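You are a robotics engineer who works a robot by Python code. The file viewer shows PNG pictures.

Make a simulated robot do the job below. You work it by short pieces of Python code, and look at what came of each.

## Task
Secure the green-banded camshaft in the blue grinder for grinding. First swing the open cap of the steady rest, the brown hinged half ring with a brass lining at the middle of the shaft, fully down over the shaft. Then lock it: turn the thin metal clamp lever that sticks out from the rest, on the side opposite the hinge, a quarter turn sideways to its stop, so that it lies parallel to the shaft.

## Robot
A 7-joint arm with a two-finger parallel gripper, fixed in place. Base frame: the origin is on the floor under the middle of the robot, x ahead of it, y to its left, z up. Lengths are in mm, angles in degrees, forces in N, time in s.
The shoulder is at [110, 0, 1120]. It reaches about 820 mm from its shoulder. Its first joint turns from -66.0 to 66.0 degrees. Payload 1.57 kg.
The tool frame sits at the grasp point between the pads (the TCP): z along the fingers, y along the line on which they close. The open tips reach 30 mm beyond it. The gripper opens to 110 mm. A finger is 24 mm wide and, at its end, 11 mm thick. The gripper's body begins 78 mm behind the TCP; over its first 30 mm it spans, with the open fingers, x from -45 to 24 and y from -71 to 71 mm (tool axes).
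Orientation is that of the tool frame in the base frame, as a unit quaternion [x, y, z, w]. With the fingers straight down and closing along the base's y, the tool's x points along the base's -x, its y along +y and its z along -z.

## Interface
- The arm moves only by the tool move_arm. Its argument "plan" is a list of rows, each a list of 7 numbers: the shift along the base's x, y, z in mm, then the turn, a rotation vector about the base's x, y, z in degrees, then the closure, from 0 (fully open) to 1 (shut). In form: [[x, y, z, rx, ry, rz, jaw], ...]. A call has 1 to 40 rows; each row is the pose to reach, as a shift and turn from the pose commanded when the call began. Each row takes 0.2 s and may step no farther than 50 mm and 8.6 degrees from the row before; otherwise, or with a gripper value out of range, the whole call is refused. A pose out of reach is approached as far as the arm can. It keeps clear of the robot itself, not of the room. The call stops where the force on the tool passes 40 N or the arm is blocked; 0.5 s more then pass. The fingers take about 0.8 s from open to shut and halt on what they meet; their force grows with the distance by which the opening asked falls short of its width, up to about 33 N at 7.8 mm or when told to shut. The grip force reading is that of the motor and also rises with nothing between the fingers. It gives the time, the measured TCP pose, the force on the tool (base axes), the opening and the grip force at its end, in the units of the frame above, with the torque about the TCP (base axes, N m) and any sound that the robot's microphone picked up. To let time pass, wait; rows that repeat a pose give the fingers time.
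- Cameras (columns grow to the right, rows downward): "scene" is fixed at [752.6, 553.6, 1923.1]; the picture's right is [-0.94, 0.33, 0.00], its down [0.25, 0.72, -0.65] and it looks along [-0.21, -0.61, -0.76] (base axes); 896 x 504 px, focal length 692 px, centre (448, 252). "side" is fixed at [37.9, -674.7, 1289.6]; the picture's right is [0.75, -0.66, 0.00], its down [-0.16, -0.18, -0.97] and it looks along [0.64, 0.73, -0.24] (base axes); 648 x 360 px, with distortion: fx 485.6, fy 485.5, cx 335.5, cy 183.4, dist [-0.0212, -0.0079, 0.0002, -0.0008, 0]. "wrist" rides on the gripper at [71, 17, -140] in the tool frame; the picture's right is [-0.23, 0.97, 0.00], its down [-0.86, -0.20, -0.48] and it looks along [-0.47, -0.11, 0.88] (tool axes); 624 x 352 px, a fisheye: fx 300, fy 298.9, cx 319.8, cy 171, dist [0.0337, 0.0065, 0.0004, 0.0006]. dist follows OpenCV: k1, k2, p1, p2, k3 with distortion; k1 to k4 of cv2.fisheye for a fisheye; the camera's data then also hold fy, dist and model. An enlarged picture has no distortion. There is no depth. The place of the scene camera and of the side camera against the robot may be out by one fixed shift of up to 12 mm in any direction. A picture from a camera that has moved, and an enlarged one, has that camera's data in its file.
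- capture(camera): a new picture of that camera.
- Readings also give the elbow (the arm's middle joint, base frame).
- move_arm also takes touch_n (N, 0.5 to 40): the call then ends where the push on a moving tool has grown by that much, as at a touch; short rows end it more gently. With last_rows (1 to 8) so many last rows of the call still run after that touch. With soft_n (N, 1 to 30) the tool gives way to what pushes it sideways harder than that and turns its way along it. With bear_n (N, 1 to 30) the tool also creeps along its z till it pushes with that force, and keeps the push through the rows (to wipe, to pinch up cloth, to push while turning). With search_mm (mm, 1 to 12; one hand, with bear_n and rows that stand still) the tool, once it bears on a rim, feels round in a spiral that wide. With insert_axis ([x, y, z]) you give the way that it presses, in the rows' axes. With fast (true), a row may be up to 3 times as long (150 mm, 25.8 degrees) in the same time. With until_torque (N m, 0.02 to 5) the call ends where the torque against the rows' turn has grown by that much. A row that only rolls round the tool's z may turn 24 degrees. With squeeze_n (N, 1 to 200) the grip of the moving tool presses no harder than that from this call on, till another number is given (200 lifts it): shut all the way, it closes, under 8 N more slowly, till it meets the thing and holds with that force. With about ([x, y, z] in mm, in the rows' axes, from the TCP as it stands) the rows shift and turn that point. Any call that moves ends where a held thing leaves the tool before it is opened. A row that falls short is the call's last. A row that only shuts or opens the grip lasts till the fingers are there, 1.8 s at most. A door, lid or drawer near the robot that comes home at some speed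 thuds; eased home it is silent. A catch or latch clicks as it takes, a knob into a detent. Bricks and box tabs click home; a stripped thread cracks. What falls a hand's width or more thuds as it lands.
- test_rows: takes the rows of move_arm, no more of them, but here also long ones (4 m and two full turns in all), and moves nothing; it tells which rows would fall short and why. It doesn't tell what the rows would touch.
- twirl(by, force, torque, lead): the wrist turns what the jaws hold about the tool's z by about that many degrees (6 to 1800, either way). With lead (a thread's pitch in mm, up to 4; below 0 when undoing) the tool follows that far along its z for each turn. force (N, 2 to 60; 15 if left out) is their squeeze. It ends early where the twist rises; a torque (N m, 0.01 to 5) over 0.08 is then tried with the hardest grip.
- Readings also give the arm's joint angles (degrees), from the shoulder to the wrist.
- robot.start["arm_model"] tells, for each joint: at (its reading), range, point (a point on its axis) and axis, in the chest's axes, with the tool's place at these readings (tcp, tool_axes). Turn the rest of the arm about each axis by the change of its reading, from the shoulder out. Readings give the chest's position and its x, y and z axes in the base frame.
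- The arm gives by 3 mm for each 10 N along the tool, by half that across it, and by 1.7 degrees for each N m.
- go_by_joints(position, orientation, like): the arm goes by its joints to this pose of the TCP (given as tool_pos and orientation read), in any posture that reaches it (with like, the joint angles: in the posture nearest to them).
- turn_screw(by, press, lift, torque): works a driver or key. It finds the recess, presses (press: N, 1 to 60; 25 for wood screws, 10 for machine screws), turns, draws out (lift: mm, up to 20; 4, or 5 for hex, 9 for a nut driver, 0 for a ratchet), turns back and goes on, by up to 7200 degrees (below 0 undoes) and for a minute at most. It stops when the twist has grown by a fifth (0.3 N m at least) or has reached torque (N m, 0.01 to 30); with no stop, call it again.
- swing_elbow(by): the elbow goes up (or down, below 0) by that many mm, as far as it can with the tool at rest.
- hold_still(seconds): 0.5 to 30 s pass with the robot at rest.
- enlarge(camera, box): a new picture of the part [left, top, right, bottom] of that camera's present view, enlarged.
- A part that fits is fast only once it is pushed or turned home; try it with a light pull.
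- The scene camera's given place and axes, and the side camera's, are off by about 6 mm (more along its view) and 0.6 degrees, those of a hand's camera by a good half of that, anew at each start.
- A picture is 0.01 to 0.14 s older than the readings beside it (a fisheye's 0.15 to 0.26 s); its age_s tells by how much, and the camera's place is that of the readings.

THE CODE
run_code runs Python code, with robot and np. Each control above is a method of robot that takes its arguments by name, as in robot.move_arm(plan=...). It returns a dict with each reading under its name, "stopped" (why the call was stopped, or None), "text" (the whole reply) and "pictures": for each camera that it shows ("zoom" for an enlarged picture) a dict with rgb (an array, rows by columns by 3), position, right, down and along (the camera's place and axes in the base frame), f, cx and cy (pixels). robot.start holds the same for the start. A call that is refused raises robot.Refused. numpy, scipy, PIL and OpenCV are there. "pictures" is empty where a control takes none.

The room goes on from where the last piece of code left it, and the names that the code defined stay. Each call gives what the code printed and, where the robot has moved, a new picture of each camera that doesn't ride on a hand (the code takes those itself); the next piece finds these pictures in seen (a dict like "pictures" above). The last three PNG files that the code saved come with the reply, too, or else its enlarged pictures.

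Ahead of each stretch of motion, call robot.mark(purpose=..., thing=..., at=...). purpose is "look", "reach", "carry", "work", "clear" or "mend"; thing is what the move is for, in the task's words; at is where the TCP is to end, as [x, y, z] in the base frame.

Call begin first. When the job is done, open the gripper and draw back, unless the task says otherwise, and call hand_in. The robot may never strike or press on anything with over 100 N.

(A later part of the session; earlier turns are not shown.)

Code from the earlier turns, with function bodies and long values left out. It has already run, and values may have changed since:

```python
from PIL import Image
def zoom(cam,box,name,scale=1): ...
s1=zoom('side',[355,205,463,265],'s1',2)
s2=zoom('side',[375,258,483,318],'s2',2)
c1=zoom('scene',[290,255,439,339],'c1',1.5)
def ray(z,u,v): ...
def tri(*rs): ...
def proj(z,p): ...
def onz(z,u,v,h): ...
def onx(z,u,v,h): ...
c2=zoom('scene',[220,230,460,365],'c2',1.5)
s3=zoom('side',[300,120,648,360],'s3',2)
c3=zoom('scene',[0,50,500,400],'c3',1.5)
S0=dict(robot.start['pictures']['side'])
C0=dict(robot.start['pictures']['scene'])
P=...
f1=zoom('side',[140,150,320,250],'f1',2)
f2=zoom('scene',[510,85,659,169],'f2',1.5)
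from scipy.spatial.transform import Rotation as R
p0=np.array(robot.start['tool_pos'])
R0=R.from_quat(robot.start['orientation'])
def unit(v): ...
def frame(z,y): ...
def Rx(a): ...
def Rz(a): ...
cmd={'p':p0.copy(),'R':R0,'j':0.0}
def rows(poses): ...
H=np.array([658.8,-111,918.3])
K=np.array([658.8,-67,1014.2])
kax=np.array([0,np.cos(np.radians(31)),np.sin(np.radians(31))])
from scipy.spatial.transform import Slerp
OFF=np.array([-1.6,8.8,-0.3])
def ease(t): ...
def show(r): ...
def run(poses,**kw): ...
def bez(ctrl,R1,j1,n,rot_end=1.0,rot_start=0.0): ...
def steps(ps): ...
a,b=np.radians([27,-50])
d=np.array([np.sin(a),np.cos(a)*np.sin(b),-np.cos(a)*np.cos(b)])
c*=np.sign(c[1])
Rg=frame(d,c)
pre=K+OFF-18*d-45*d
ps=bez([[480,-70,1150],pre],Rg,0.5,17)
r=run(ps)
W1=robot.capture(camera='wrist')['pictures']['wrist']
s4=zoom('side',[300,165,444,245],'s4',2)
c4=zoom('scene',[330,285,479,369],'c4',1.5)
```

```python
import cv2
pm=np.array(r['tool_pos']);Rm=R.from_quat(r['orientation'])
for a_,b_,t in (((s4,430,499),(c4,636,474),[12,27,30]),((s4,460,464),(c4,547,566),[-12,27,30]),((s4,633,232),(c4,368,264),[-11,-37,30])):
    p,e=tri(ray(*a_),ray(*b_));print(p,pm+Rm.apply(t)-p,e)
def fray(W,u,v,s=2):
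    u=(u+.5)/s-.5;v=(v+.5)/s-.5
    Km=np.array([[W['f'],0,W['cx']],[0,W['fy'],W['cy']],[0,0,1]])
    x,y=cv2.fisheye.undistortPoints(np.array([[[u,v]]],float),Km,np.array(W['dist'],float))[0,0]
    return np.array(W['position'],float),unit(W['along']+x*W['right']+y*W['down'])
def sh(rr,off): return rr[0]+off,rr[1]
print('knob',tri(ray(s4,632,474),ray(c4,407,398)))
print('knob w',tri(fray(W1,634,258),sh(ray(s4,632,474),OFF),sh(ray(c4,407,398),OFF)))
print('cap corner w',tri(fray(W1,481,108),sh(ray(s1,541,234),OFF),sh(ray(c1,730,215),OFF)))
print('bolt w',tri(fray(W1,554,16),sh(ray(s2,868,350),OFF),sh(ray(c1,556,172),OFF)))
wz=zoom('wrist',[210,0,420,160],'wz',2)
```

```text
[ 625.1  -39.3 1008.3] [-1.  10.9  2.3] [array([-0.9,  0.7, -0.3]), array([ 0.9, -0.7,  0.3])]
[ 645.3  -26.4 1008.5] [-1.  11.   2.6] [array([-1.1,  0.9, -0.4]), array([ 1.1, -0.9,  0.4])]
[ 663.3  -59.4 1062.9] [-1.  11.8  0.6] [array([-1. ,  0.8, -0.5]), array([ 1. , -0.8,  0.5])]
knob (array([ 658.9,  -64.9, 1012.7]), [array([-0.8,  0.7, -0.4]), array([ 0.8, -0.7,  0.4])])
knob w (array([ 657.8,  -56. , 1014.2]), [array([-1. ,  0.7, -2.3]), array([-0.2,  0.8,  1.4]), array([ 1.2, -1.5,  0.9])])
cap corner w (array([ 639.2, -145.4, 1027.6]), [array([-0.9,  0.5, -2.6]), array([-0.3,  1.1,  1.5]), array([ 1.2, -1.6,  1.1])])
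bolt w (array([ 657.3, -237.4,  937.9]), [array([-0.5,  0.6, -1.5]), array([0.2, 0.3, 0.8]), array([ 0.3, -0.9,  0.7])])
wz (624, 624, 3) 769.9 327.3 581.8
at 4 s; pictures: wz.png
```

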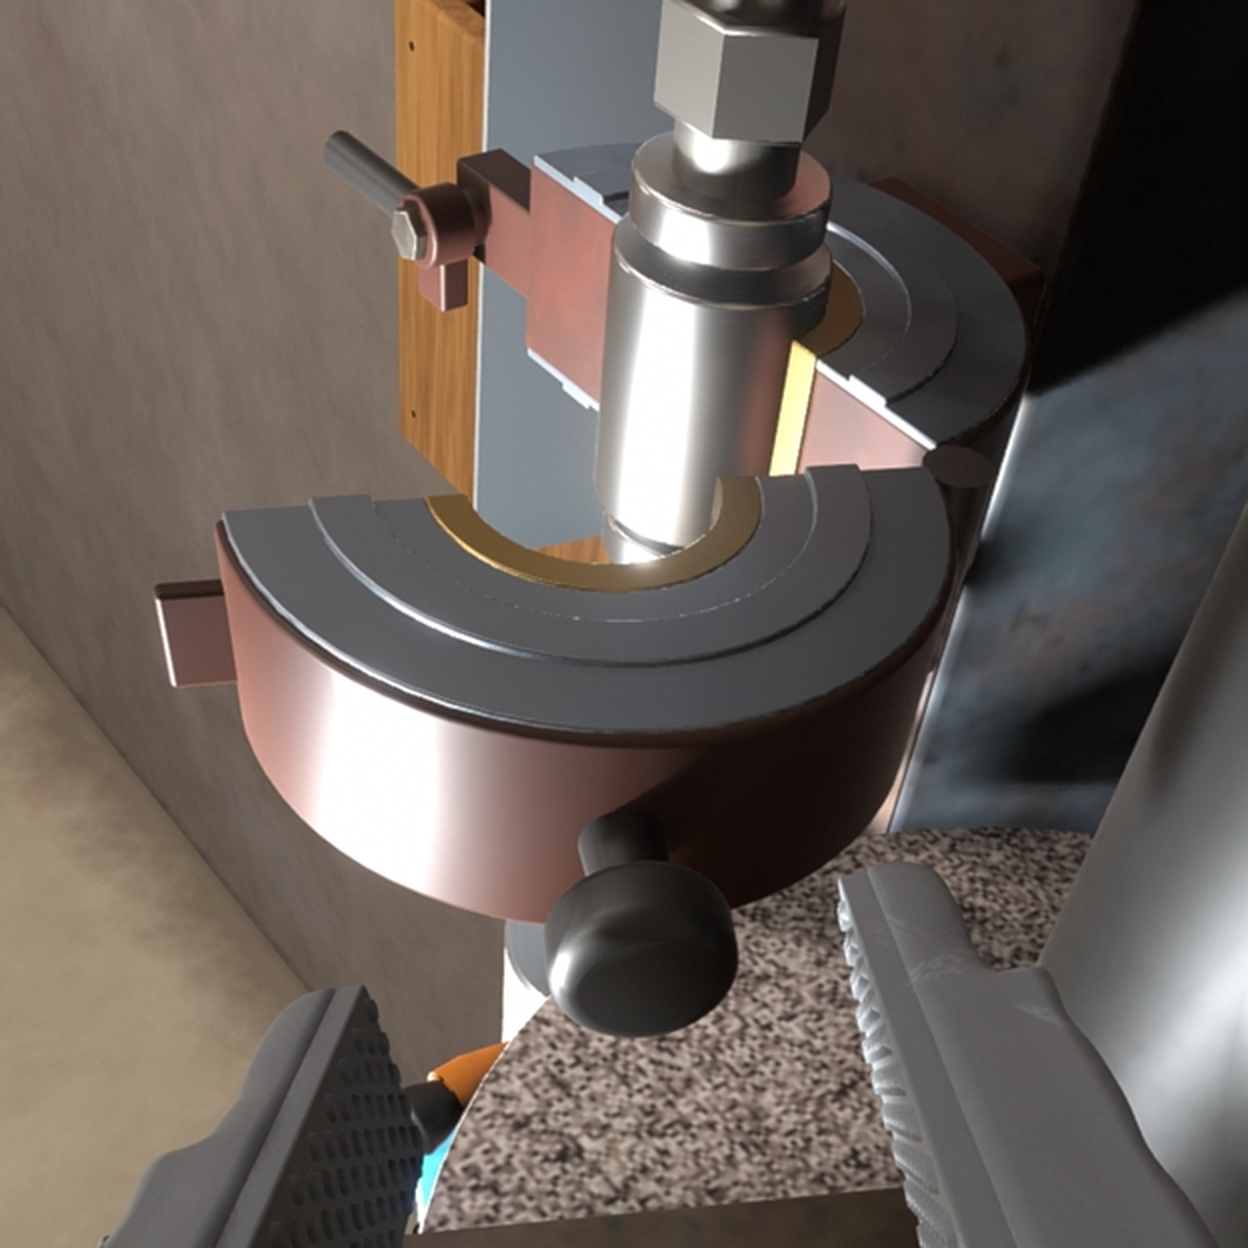

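```python
for t,o in (([12,27,30],(838,880)),([12,-27,30],(364,985))):
    print(proj(wz,pm+Rm.apply(t)),o)
print('s1->s4 cap corner',proj(s4,onx(s1,541,234,640)),'seen (891,534)')
print('s1->s4 knob',proj(s4,onx(s1,194,150,659)),'seen (632,474)')
O2=np.array([-1,11,2.3])
for n,(a_,b_) in {'hinge':((wz,958,466),(s2,57,207)),'low outer':((wz,534,156),(s2,668,461)),'cap outer':((wz,224,512),(s1,541,236)),'cap outer s4':((wz,224,512),(s4,891,535)),'knob':((wz,641,949),(s4,632,474)),'bolt':((wz,405,233),(s2,868,350)),'tip':((wz,337,148),(s2,1090,490)),'lowh':((wz,935,443),(s2,86,222))}.items():
    print(n,*tri(ray(*a_),sh(ray(*b_),O2)),'onx',onx(*a_,639 if n not in('knob','bolt','tip') else 658))
```

```text
[854.4 875.5] (838, 880)
[403.9 975.5] (364, 985)
s1->s4 cap corner [899.9 534.8] seen (891,534)
s1->s4 knob [639.1 471.7] seen (632,474)
hinge [639.3 -99.7 920.2] [array([ 0., -0.,  0.]), array([-0.,  0., -0.])] onx [639.  -99.5 920.6]
low outer [ 638.  -217.7  923.1] [array([-0.2,  0.1, -0.2]), array([ 0.2, -0.1,  0.2])] onx [ 639.  -219.3  922.2]
cap outer [ 639.2 -145.2 1029.1] [array([-0.1,  0. , -0.3]), array([ 0.1, -0. ,  0.3])] onx [ 639.  -144.8 1029.5]
cap outer s4 [ 638.2 -143.9 1029.5] [array([-0.2,  0. , -0.5]), array([ 0.2, -0. ,  0.5])] onx [ 639.  -144.8 1029.5]
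knob [ 658.1  -55.6 1016.4] [array([-0.3,  0.1, -0.6]), array([ 0.3, -0.1,  0.6])] onx [ 658.   -55.4 1017.2]
bolt [ 656.4 -236.6  941. ] [array([-0.3,  0.1, -0.4]), array([ 0.3, -0.1,  0.4])] onx [ 658. -239.  940.]
tip [ 655.7 -273.4  934.7] [array([-0.5,  0.2, -0.7]), array([ 0.5, -0.2,  0.7])] onx [ 658.  -277.1  933.4]
lowh [ 638.9 -106.1  919.9] [array([ 0.1, -0.1,  0.1]), array([-0.1,  0.1, -0.1])] onx [ 639.  -106.4  919.4]
at 4 s; pictures: none, as the robot has not moved
```

```python
H=np.array([657.7,-98.7,919.]);K=np.array([657.7,-54,1014.8])
pg=K-18*d
robot.mark(purpose='reach',thing='knob on the cap of the steady rest',at=pg.tolist())
ps=bez([pg],Rg,0.62,6)+[(pg,Rg,1.0)]
r=run(ps,squeeze_n=16)
wz2=zoom('wrist',[210,30,420,200],'wz',1.5)
s5=zoom('side',[330,175,474,255],'s4',2)
```

```text
clock: 7.0
tool_pos: [647.7, -40.9, 1024.5]
orientation: [-0.244, 0.852, -0.441, 0.139]
force: [-1.0, 0.8, 0.5]
ft_torque: [0.01, -0.01, -0.03]
width: 25.7
grasp_force: 16.9
joint angles: [-5.9, 47.1, 15.4, 103.7, -90.0, 61.8, 54.4]
elbow: [370.5, 32.5, 1329.2]
joints allow a turn about the tool's z of: [110.0, -220.0]
chest position: [109.9, 0.3, 1120.4]
chest axes: [[1.0, 0.0, 0.0], [0.0, 1.0, 0.0], [0.0, 0.0, 1.0]]
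wz (624, 624, 3) 798.6 327.4 482.4
s4 (359, 648, 3) 2175.3 25.2 37.8
at 7 s; pictures: scene, side, wz.png, s4.png
```

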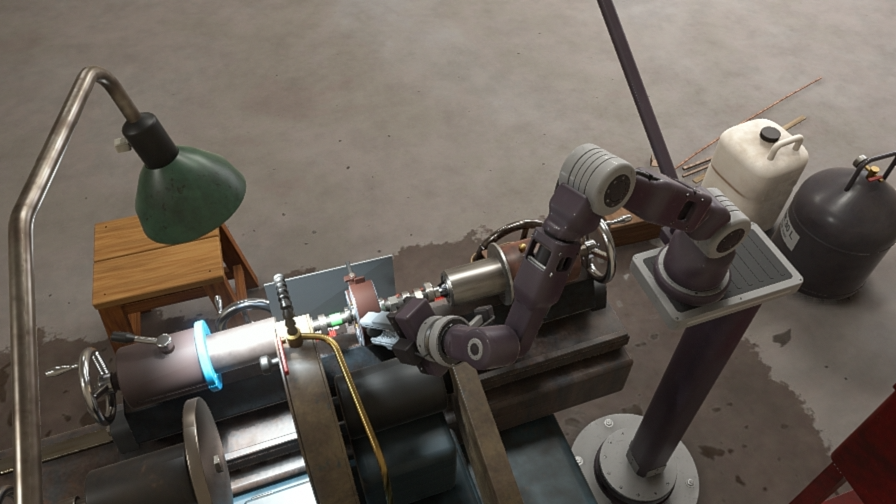

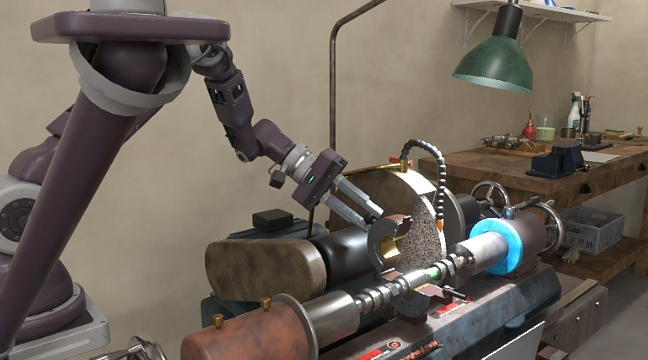

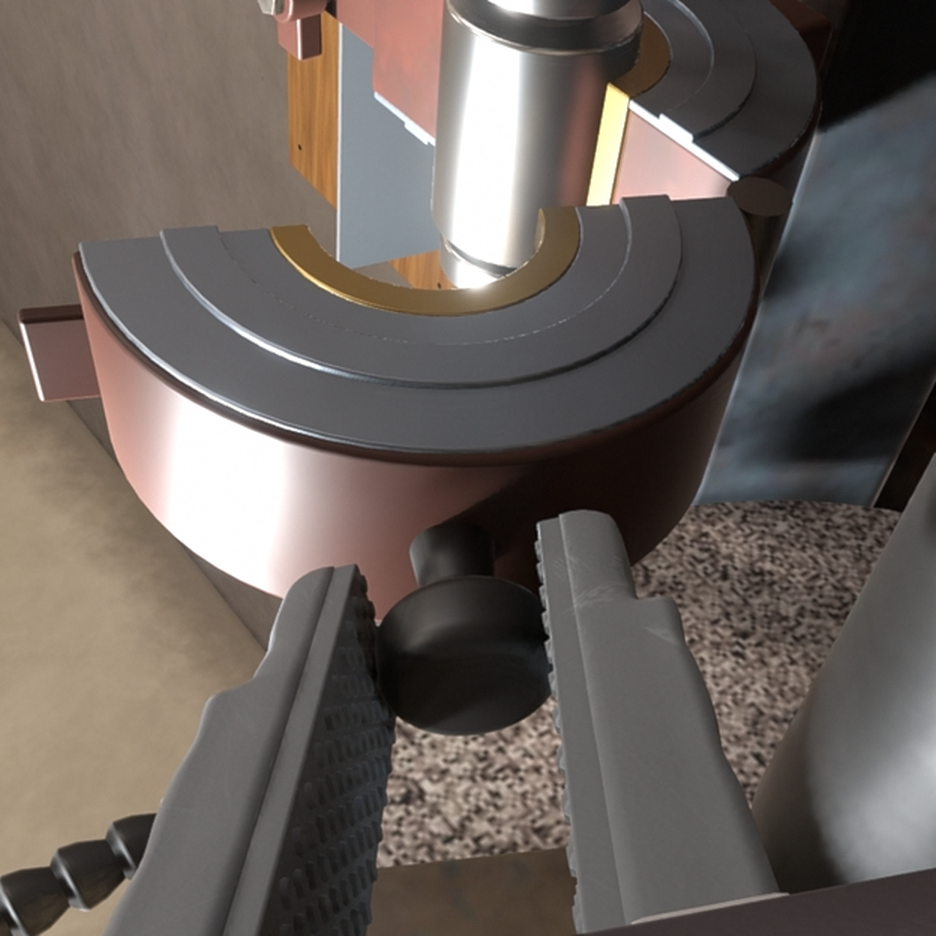

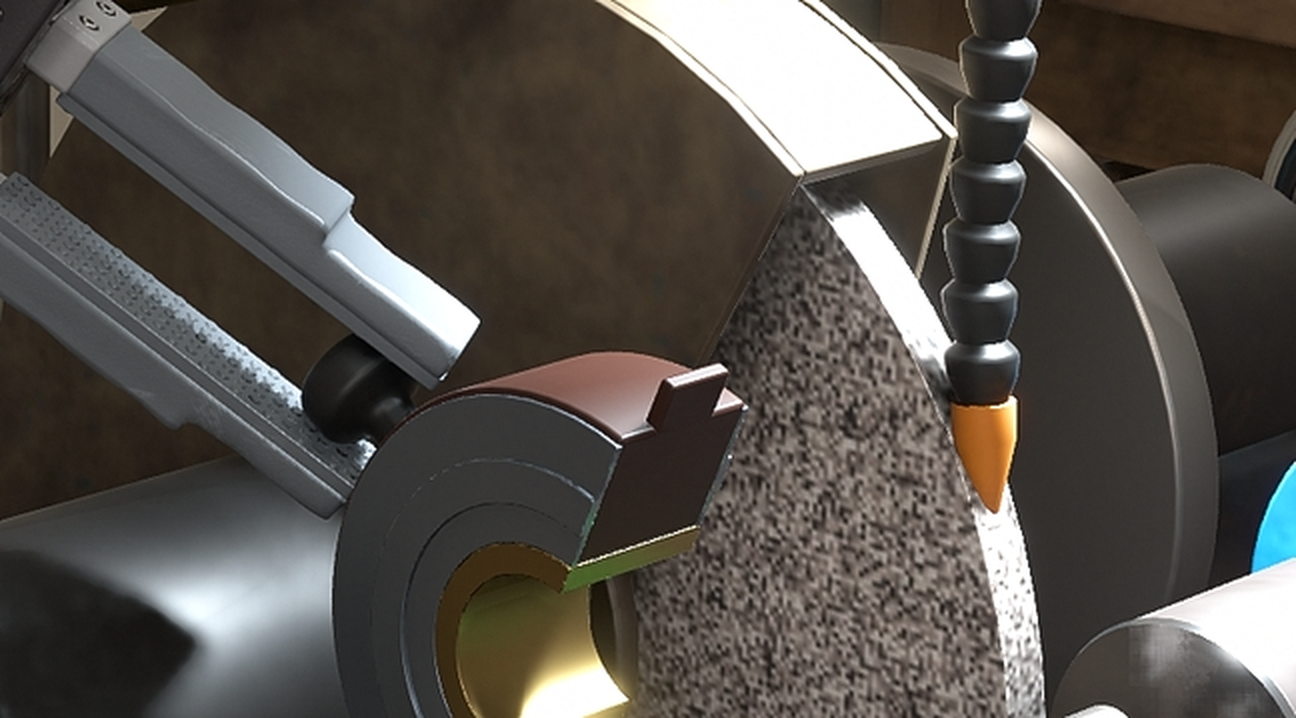

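```python
def arc(t,j=1.0): return (H+Rx(t).apply(pg-H),Rx(t)*Rg,j)
ps=[arc(61*ease(i/18)) for i in range(1,19)]
print(steps(ps),robot.test_rows(plan=rows(ps+[arc(70)]))['text'])
robot.mark(purpose='work',thing='cap of the steady rest',at=arc(67.5)[0].tolist())
r=run(ps)
wz3=zoom('wrist',[170,0,430,200],'wz',1.5)
s6=zoom('side',[375,248,483,308],'s4',2)
```

```text
(np.float64(10.638383180657454), np.float64(5.062414266117985)) every row is in reach
clock: 10.9
tool_pos: [647.7, -162.4, 1018.6]
orientation: [-0.141, 0.958, 0.055, 0.244]
force: [-4.1, 0.1, -6.3]
ft_torque: [0.09, 0.16, 0.24]
width: 25.7
grasp_force: 17.4
joint angles: [50.7, 52.9, 56.6, 86.9, -42.1, 37.3, -4.6]
elbow: [302.6, -200.9, 1308.4]
joints allow a turn about the tool's z of: [240.0, -180.0]
chest position: [109.9, 0.3, 1120.4]
chest axes: [[1.0, 0.0, 0.0], [0.0, 1.0, 0.0], [0.0, 0.0, 1.0]]
wz (624, 624, 3) 604.6 365.6 489.7
s4 (359, 648, 3) 2886.2 -233.9 -384.5
at 11 s; pictures: scene, side, wz.png, s4.png
```

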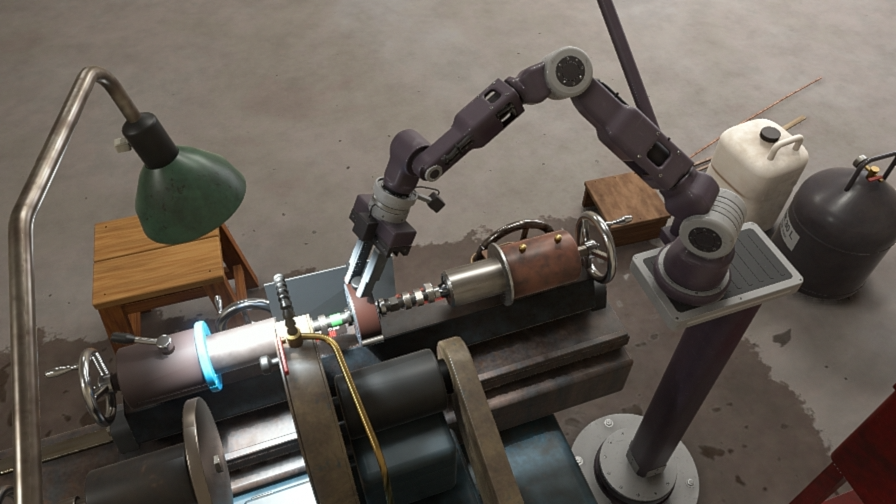

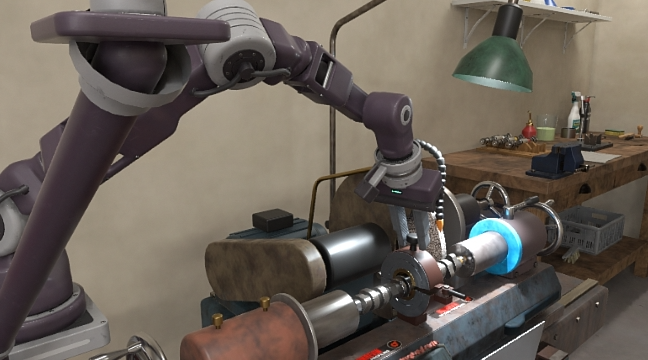

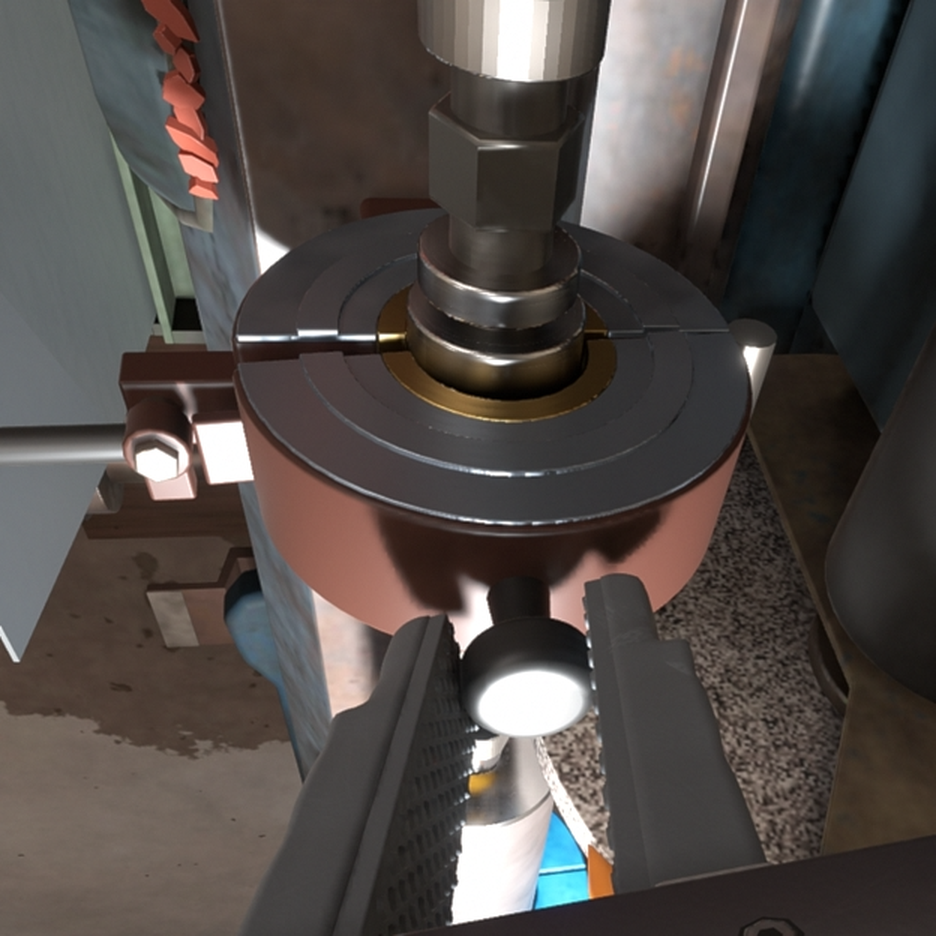

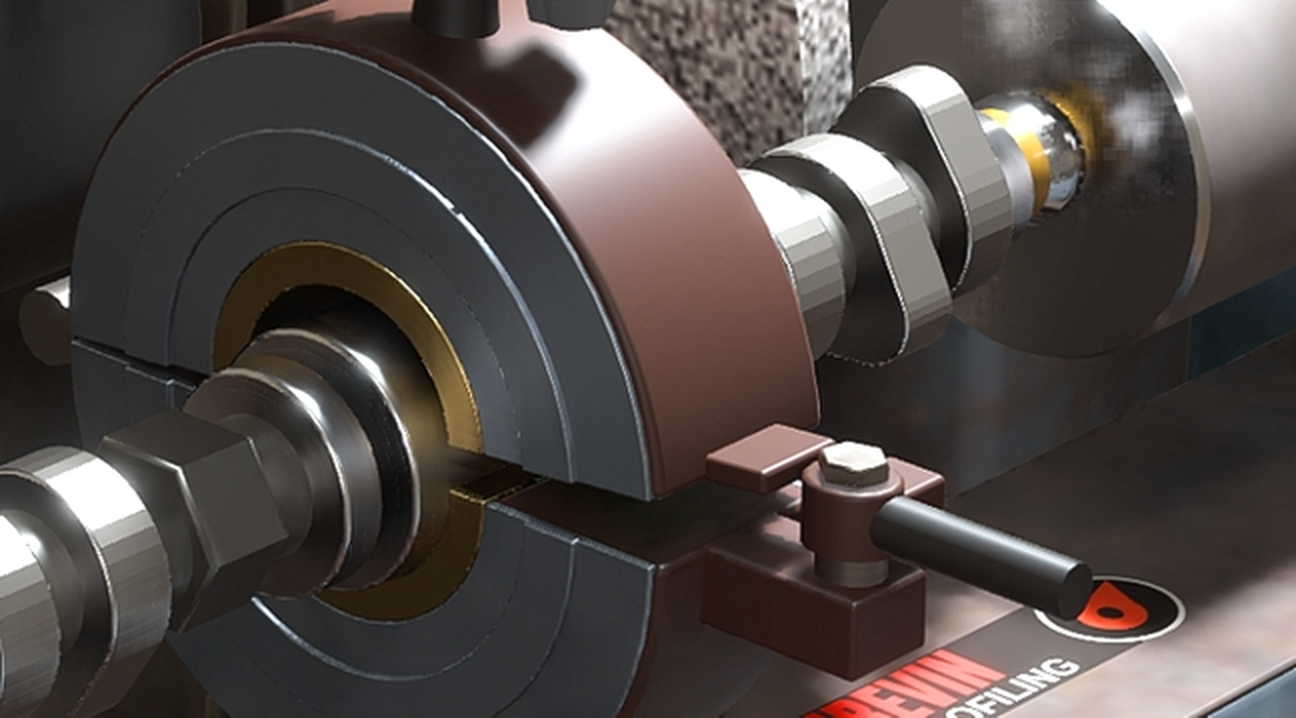

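```python
ps=[arc(t) for t in (62,63.3,64.5,65.5,66.3,67,67.6,68.1)]
r=run(ps,touch_n=12)
wz4=zoom('wrist',[140,0,400,200],'wz',1.5)
s6=zoom('side',[375,248,483,308],'s4',2)
```

```text
clock: 13.1
tool_pos: [648.7, -170.6, 1012.0]
orientation: [-0.129, 0.953, 0.112, 0.249]
force: [-6.9, 2.8, -1.7]
ft_torque: [0.06, 0.11, 0.0]
width: 25.7
grasp_force: 16.4
joint angles: [54.7, 59.2, 63.9, 81.4, -39.9, 43.2, -9.4]
elbow: [299.3, -227.5, 1282.2]
joints allow a turn about the tool's z of: [230.0, -180.0]
chest position: [109.8, 0.3, 1120.4]
chest axes: [[1.0, 0.0, 0.0001], [0.0, 1.0, -0.0001], [-0.0001, 0.0001, 1.0]]
stopped in row 8: the force on the tool changed by as much as was asked; the commanded pose now lies on the row's line, as far along as the tool got
wz (624, 624, 3) 588.1 445.1 492.3
s4 (359, 648, 3) 2886.2 -233.9 -384.5
at 13 s; pictures: scene, side, wz.png, s4.png
```

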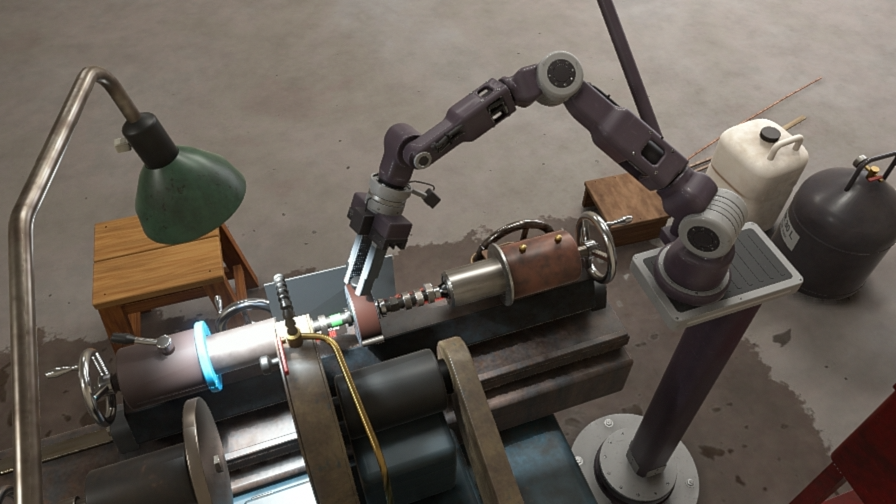

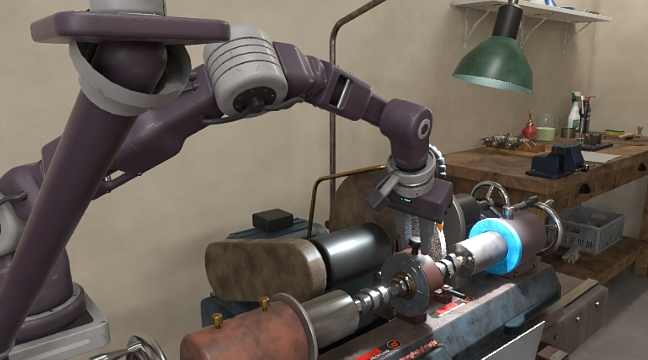

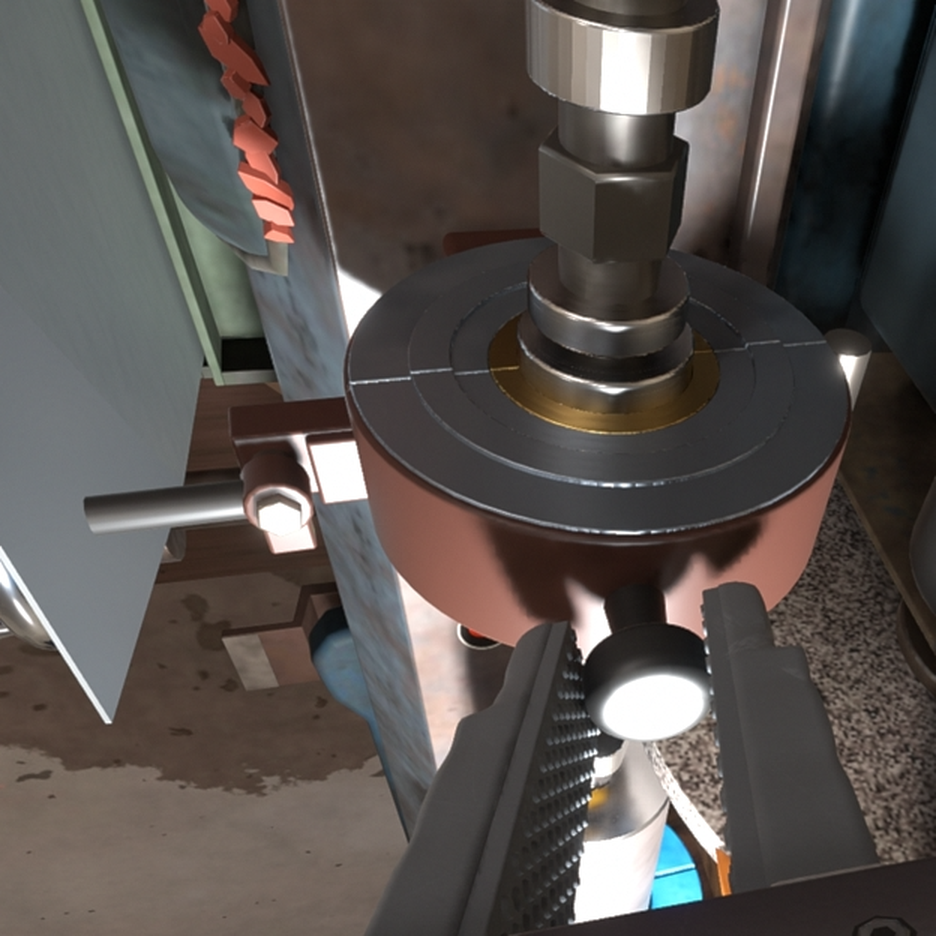

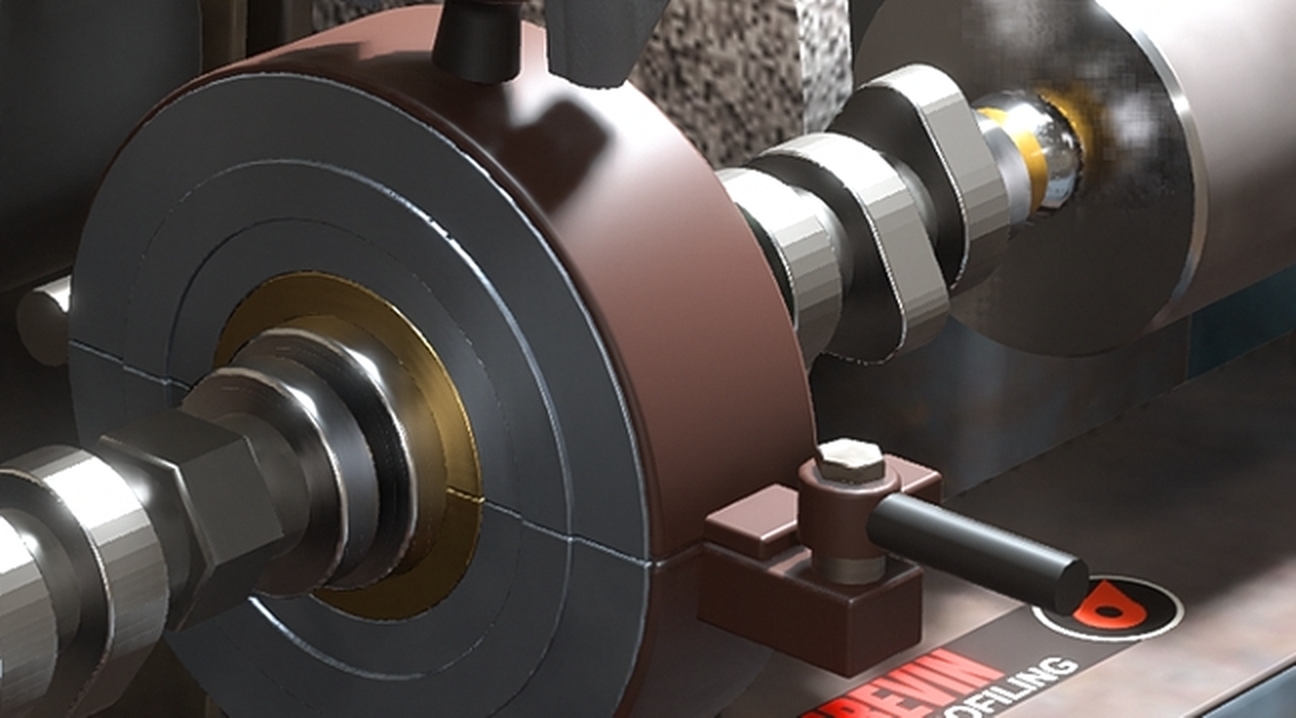

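```python
pm=np.array(r['tool_pos']);Rm=R.from_quat(r['orientation'])
for n,(a_,b_) in {'bolt':((wz4,281,516),(s6,851,452)),'tip':((wz4,88,514),(s6,1072,586)),'low outer':((wz4,351,383),(s6,650,563))}.items():
    print(n,*tri(ray(*a_),sh(ray(*b_),O2)))
print('wrist-only bolt',tri(ray(wz4,281,516),ray(wz,405,233)),'tip',tri(ray(wz4,88,514),ray(wz,337,148)))
PV=np.array([657.3,-235,931.5])
a,b=np.radians([25,7])
dl=np.array([np.sin(a),np.cos(a)*np.sin(b),-np.cos(a)*np.cos(b)]);Rl=frame(dl,[0,1,0])
def boxd(pts,p,Rr):
    q=Rr.inv().apply(pts-p)-[0,0,0];e=np.abs(q)-[12,11,30]
    return (np.linalg.norm(np.maximum(e,0),axis=1)+np.minimum(e.max(1),0)).min()
def lever(th,rho=26,gap=0):
    t=np.radians(th);l=np.array([np.sin(t),-np.cos(t),0]);n=np.array([np.cos(t),np.sin(t),0])
    pts=np.array([PV+s*l+4*(np.cos(f)*n+np.sin(f)*np.array([0,0,1])) for s in np.arange(7,36.1,.5) for f in np.radians(np.arange(-90,-271,-10))])
    for m in np.arange(40,0,-.1):
        p=PV+rho*l-m*n-16*dl
        if boxd(pts,p,Rl)<=gap:return p
for t in range(0,100,10):print(t,lever(t))
def clearance(p,Rr,w):
    g=np.array([[x,s*(w/2+y),z] for x in(-12,0,12) for s in(-1,1) for y in(0,5.5,11) for z in np.arange(-60,31,5)]+[[x,y,-78] for x in np.linspace(-45,24,8) for y in np.linspace(-71,71,15)])
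    q=p+Rr.apply(g);C=H+[0,-61,0]
    def cyl(c0,ax,rad,h):
        v=q-c0;al=v@ax;ra=np.linalg.norm(v-np.outer(al,ax),axis=1);e=np.c_[ra-rad,np.abs(al)-h]
        return (np.linalg.norm(np.maximum(e,0),axis=1)+np.minimum(e.max(1),0)).min()
    return np.array([cyl(C,np.array([1.,0,0]),55,19),cyl(H+Rx(66.5).apply(K-H),Rx(66.5).apply(kax),13,7),cyl(PV+[0,-18,0],np.array([0,1.,0]),4,18),cyl(PV,np.array([0,0,1.]),7,8)])
dz=cmd['R'].apply([0,0,1]);st=lever(0,gap=7)
pA=cmd['p'].copy()
path=bez([pA-75*dz,st+[-8,0,125],st],Rl,1.0,14,rot_start=0.15,rot_end=0.9)
js=[.6,.6,.6,.6,.6,.7,.85,1,1,1,1,1,1,1]
path=[(p,q,j) for (p,q,_),j in zip(path,js)]
for p,q,j in path: print(p,clearance(p,q,44),clearance(p,q,110*(1-j)))
print([clearance(lever(t),Rl,0) for t in(45,90)])
print(steps(path),robot.test_rows(plan=rows(path+[(lever(t),Rl,1) for t in range(0,100,10)]))['text'])
```

```text
bolt [ 654.6 -234.5  942.8] [array([ 0., -0.,  0.]), array([-0.,  0., -0.])]
tip [ 654.1 -271.   936.9] [array([-0.1,  0.1, -0.1]), array([ 0.1, -0.1,  0.1])]
low outer [ 636.3 -215.8  925.4] [array([-0.2,  0.1, -0.1]), array([ 0.2, -0.1,  0.1])]
wrist-only bolt (array([ 655.3, -234.6,  942.5]), [array([0.3, 0. , 0.2]), array([-0.3, -0. , -0.2])]) tip (array([ 655. , -271.3,  936.5]), [array([0.2, 0. , 0.2]), array([-0.2, -0. , -0.2])])
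0 [ 632.9 -262.8  945.9]
10 [ 635.9 -265.7  945.9]
20 [ 640.  -268.3  945.9]
30 [ 644.9 -270.   945.9]
40 [ 650.5 -270.8  945.9]
50 [ 656.5 -270.1  945.9]
60 [ 662.6 -267.9  945.9]
70 [ 668.3 -264.1  945.9]
80 [ 673.1 -258.5  945.9]
90 [ 676.5 -252.3  945.9]
[ 647.3 -171.5 1014.7] [11.4  6.  57.6 50. ] [11.4  6.  57.6 50. ]
[ 643.5 -174.5 1022. ] [19.2  6.5 61.3 54.1] [19.2  6.5 61.3 54.1]
[ 638.3 -179.9 1031.6] [29.8  9.9 67.  60.4] [29.8  9.9 67.  60.4]
[ 632.8 -188.  1041.4] [40.1 15.  73.7 67.8] [40.1 15.  73.7 67.8]
[ 627.8 -198.7 1049. ] [49.1 23.  79.8 74.4] [49.1 23.  79.8 74.4]
[ 623.9 -211.2 1052.3] [55.1 29.4 83.6 78.2] [55.1 29.4 84.7 79.2]
[ 621.4 -224.5 1049.8] [55.9 31.3 82.4 78.1] [57.5 34.4 85.  79.2]
[ 620.4 -237.  1040.8] [51.7 29.3 75.  72.9] [58.1 43.4 78.8 73.1]
[ 620.5 -247.6 1025.9] [43.7 31.1 62.3 63.7] [53.4 50.7 65.6 61.4]
[ 621.4 -255.3 1006.5] [33.  39.6 46.3 46.4] [46.7 60.5 47.9 44.9]
[ 622.7 -260.   985.2] [22.5 48.6 28.1 26.6] [40.  69.3 28.5 26.6]
[ 624.  -262.1  965.6] [15.6 55.6 13.3  7.6] [35.6 64.7 10.4 10.8]
[ 624.9 -262.7  951.3] [12.7 52.6  5.9  3.2] [34.  52.6  4.9  9.4]
[ 625.2 -262.8  945.9] [12.3 48.1  6.9  2.9] [33.9 48.1  6.9  9.3]
[array([41.7, 42.6, -1.4, 15.8]), array([23.5, 24.1,  7.5,  3.9])]
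(np.float64(21.791818032040915), np.float64(2.2199189104284613)) every row is in reach
at 13 s; pictures: scene, side
```

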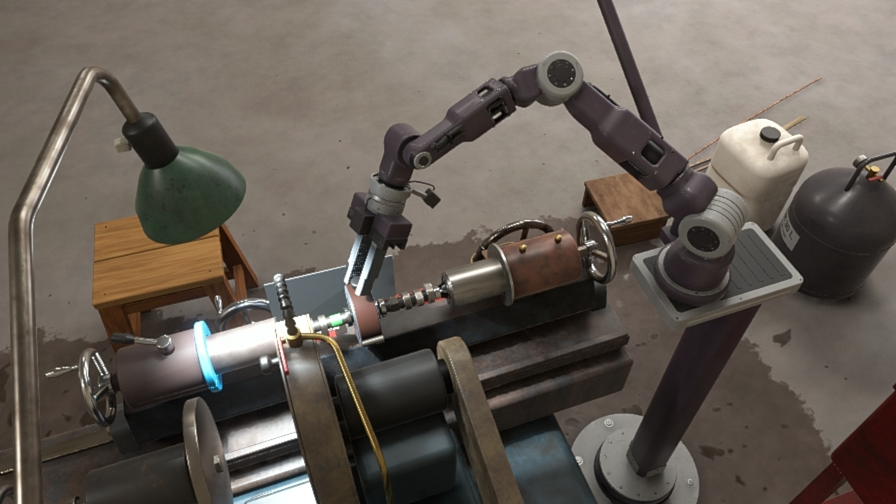

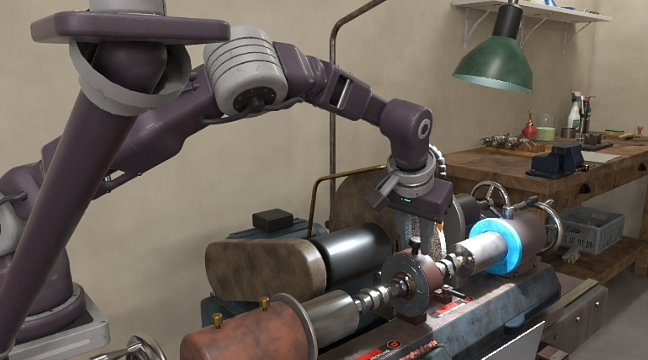

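```python
PV=np.array([656,-234.8,933.])
st=lever(0,rho=27,gap=8)
path=bez([pA-75*dz,st+[-22,-4,122],st],Rl,1.0,15,rot_start=0.15,rot_end=0.9)
js=[.6,.6,.6,.6,.6,.8,1,1,1,1,1,1,1,1,1]
path=[(pA,cmd['R'],.6)]+[(p,q,j) for (p,q,_),j in zip(path,js)]
print(np.min([clearance(p,q,110*(1-j)) for p,q,j in path],axis=0))
robot.mark(purpose='clear',thing='cap of the steady rest',at=pA.tolist())
r=run(path[:1]);assert r['width']>38
robot.mark(purpose='reach',thing='clamp lever',at=st.tolist())
r=run(path[1:])
wz5=zoom('wrist',[220,50,440,220],'wz',1.5)
s7=zoom('side',[390,258,498,318],'s4',2)
c7=zoom('scene',[290,235,439,319],'c4',1.5)
```

```text
[ 8.5  5.9  6.8 10.8]
clock: 14.7
tool_pos: [648.8, -170.5, 1012.1]
orientation: [-0.128, 0.953, 0.111, 0.25]
force: [0.3, 0.8, 0.2]
mean force: [-0.23, 0.95, -0.29]
ft_torque: [0.04, 0.0, -0.02]
width: 43.5
grasp_force: 0.0
joint angles: [54.7, 59.1, 63.8, 81.6, -40.0, 43.0, -9.3]
elbow: [300.2, -226.3, 1284.7]
joints allow a turn about the tool's z of: [230.0, -180.0]
chest position: [109.9, 0.3, 1120.4]
chest axes: [[1.0, 0.0, 0.0], [0.0, 1.0, 0.0], [0.0, 0.0, 1.0]]
clock: 18.1
tool_pos: [621.2, -263.8, 948.7]
orientation: [-0.008, 0.974, 0.051, 0.222]
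force: [0.3, -0.3, -0.6]
ft_torque: [-0.04, 0.03, 0.02]
width: 0.0
grasp_force: 26.0
joint angles: [50.6, 57.8, 40.0, 78.9, -27.3, 33.0, -12.4]
elbow: [310.4, -217.4, 1280.6]
joints allow a turn about the tool's z of: [230.0, -180.0]
chest position: [109.9, 0.3, 1120.4]
chest axes: [[1.0, 0.0, 0.0], [0.0, 1.0, 0.0], [0.0, 0.0, 1.0]]
wz (624, 624, 3) 773.4 280.4 418.1
s4 (359, 648, 3) 2882.2 -322.7 -443.6
c4 (504, 896, 3) 4154.2 949.0 102.0
at 18 s; pictures: scene, side, wz.png, s4.png, c4.png
```

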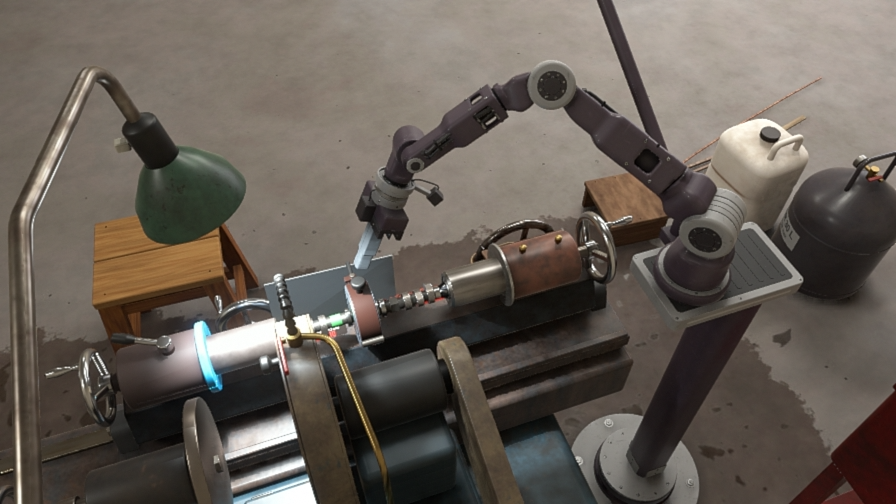

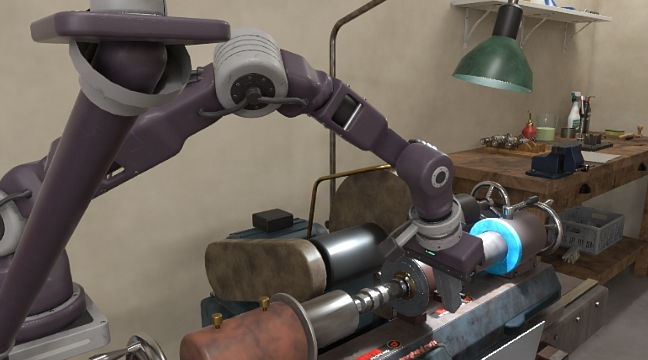

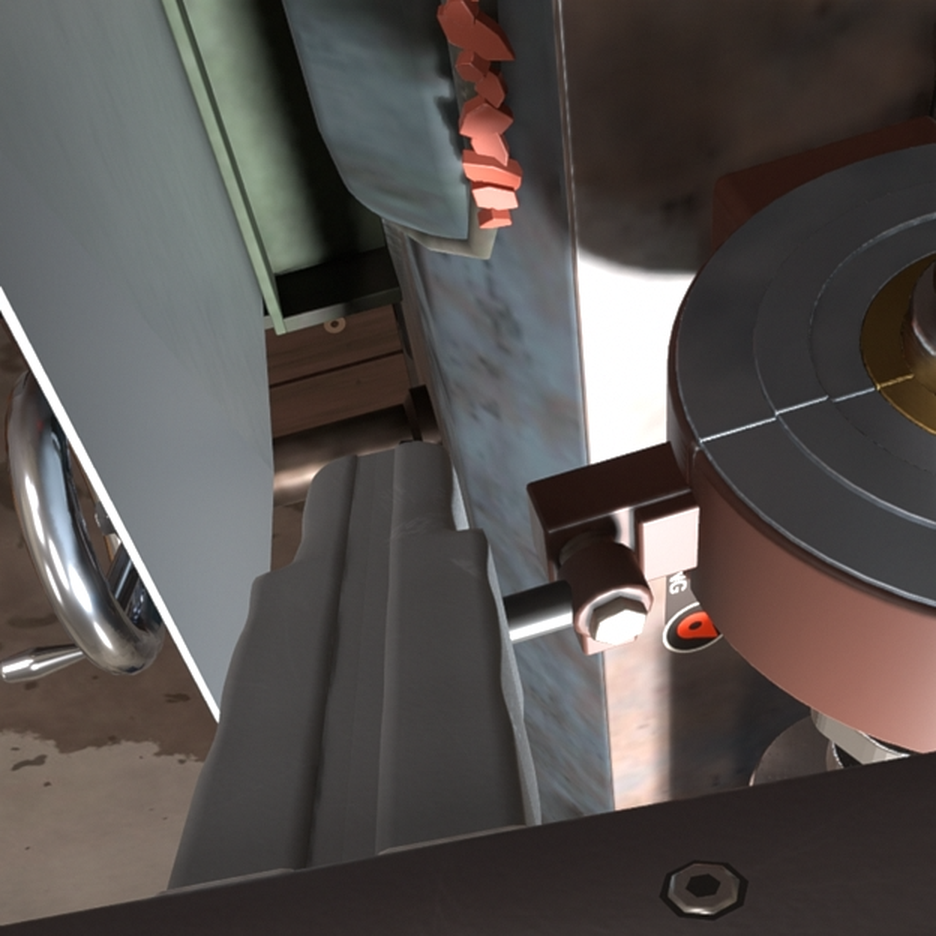

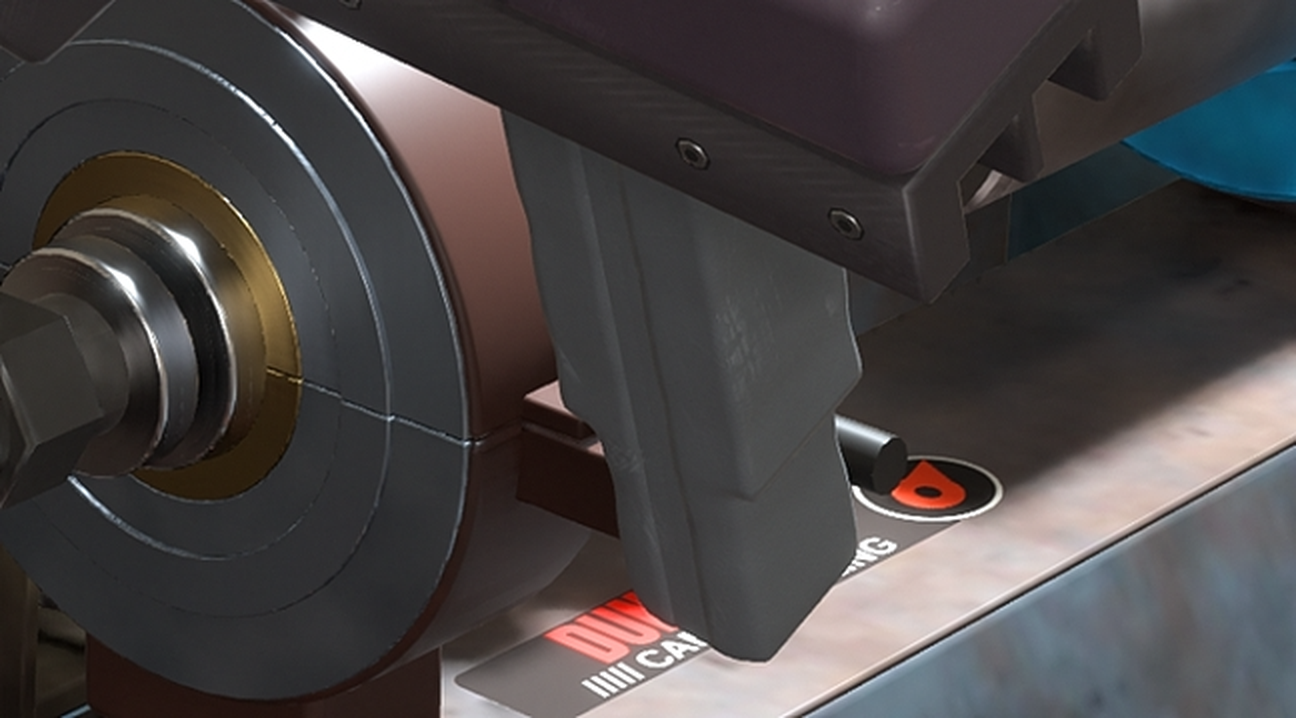

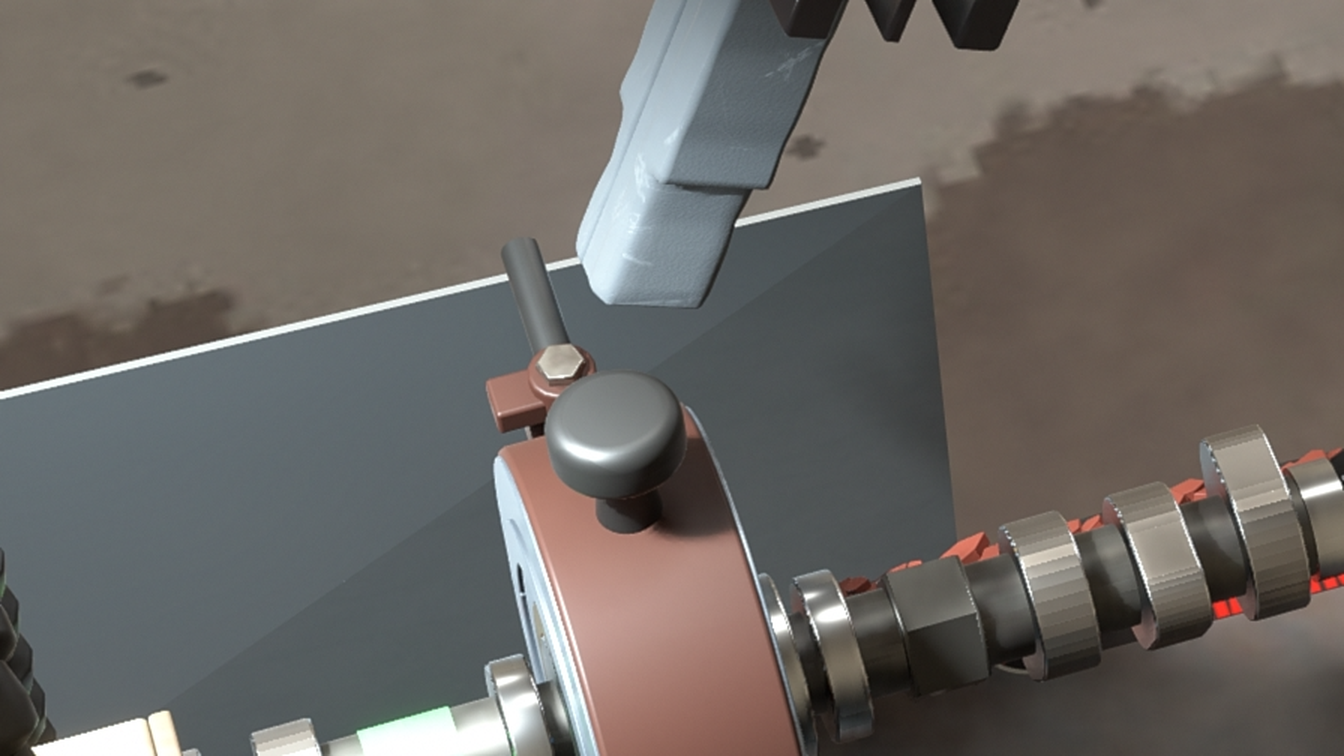

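```python
PV=np.array([656.5,-234.8,933.])
robot.mark(purpose='work',thing='clamp lever',at=lever(92,rho=27).tolist())
ps=[((st+lever(0,rho=27))/2,Rl,1.0)]+[(lever(t,rho=27 if t<20 else 26.5),Rl,1.0) for t in (0,10,20,28,36,44,51,58,65,72,78,82)]
r=run(ps,touch_n=20)
wz5=zoom('wrist',[220,30,440,200],'wz',1.5)
s7=zoom('side',[390,258,498,318],'s4',2)
c7=zoom('scene',[290,235,439,319],'c4',1.5)
```

```text
clock: 21.1
tool_pos: [673.0, -259.0, 949.3]
orientation: [-0.007, 0.974, 0.048, 0.221]
force: [-2.2, -3.0, -1.3]
ft_torque: [0.0, 0.05, 0.02]
width: 0.0
grasp_force: 25.9
joint angles: [43.5, 64.7, 41.5, 61.1, -29.3, 42.8, -12.0]
elbow: [348.2, -201.4, 1244.6]
joints allow a turn about the tool's z of: [220.0, -180.0]
chest position: [109.9, 0.2, 1120.4]
chest axes: [[1.0, 0.0, 0.0], [0.0, 1.0, 0.0], [0.0, 0.0, 1.0]]
wz (624, 624, 3) 758.2 280.3 475.3
s4 (359, 648, 3) 2882.2 -322.7 -443.6
c4 (504, 896, 3) 4154.2 949.0 102.0
at 21 s; pictures: scene, side, wz.png, s4.png, c4.png
```

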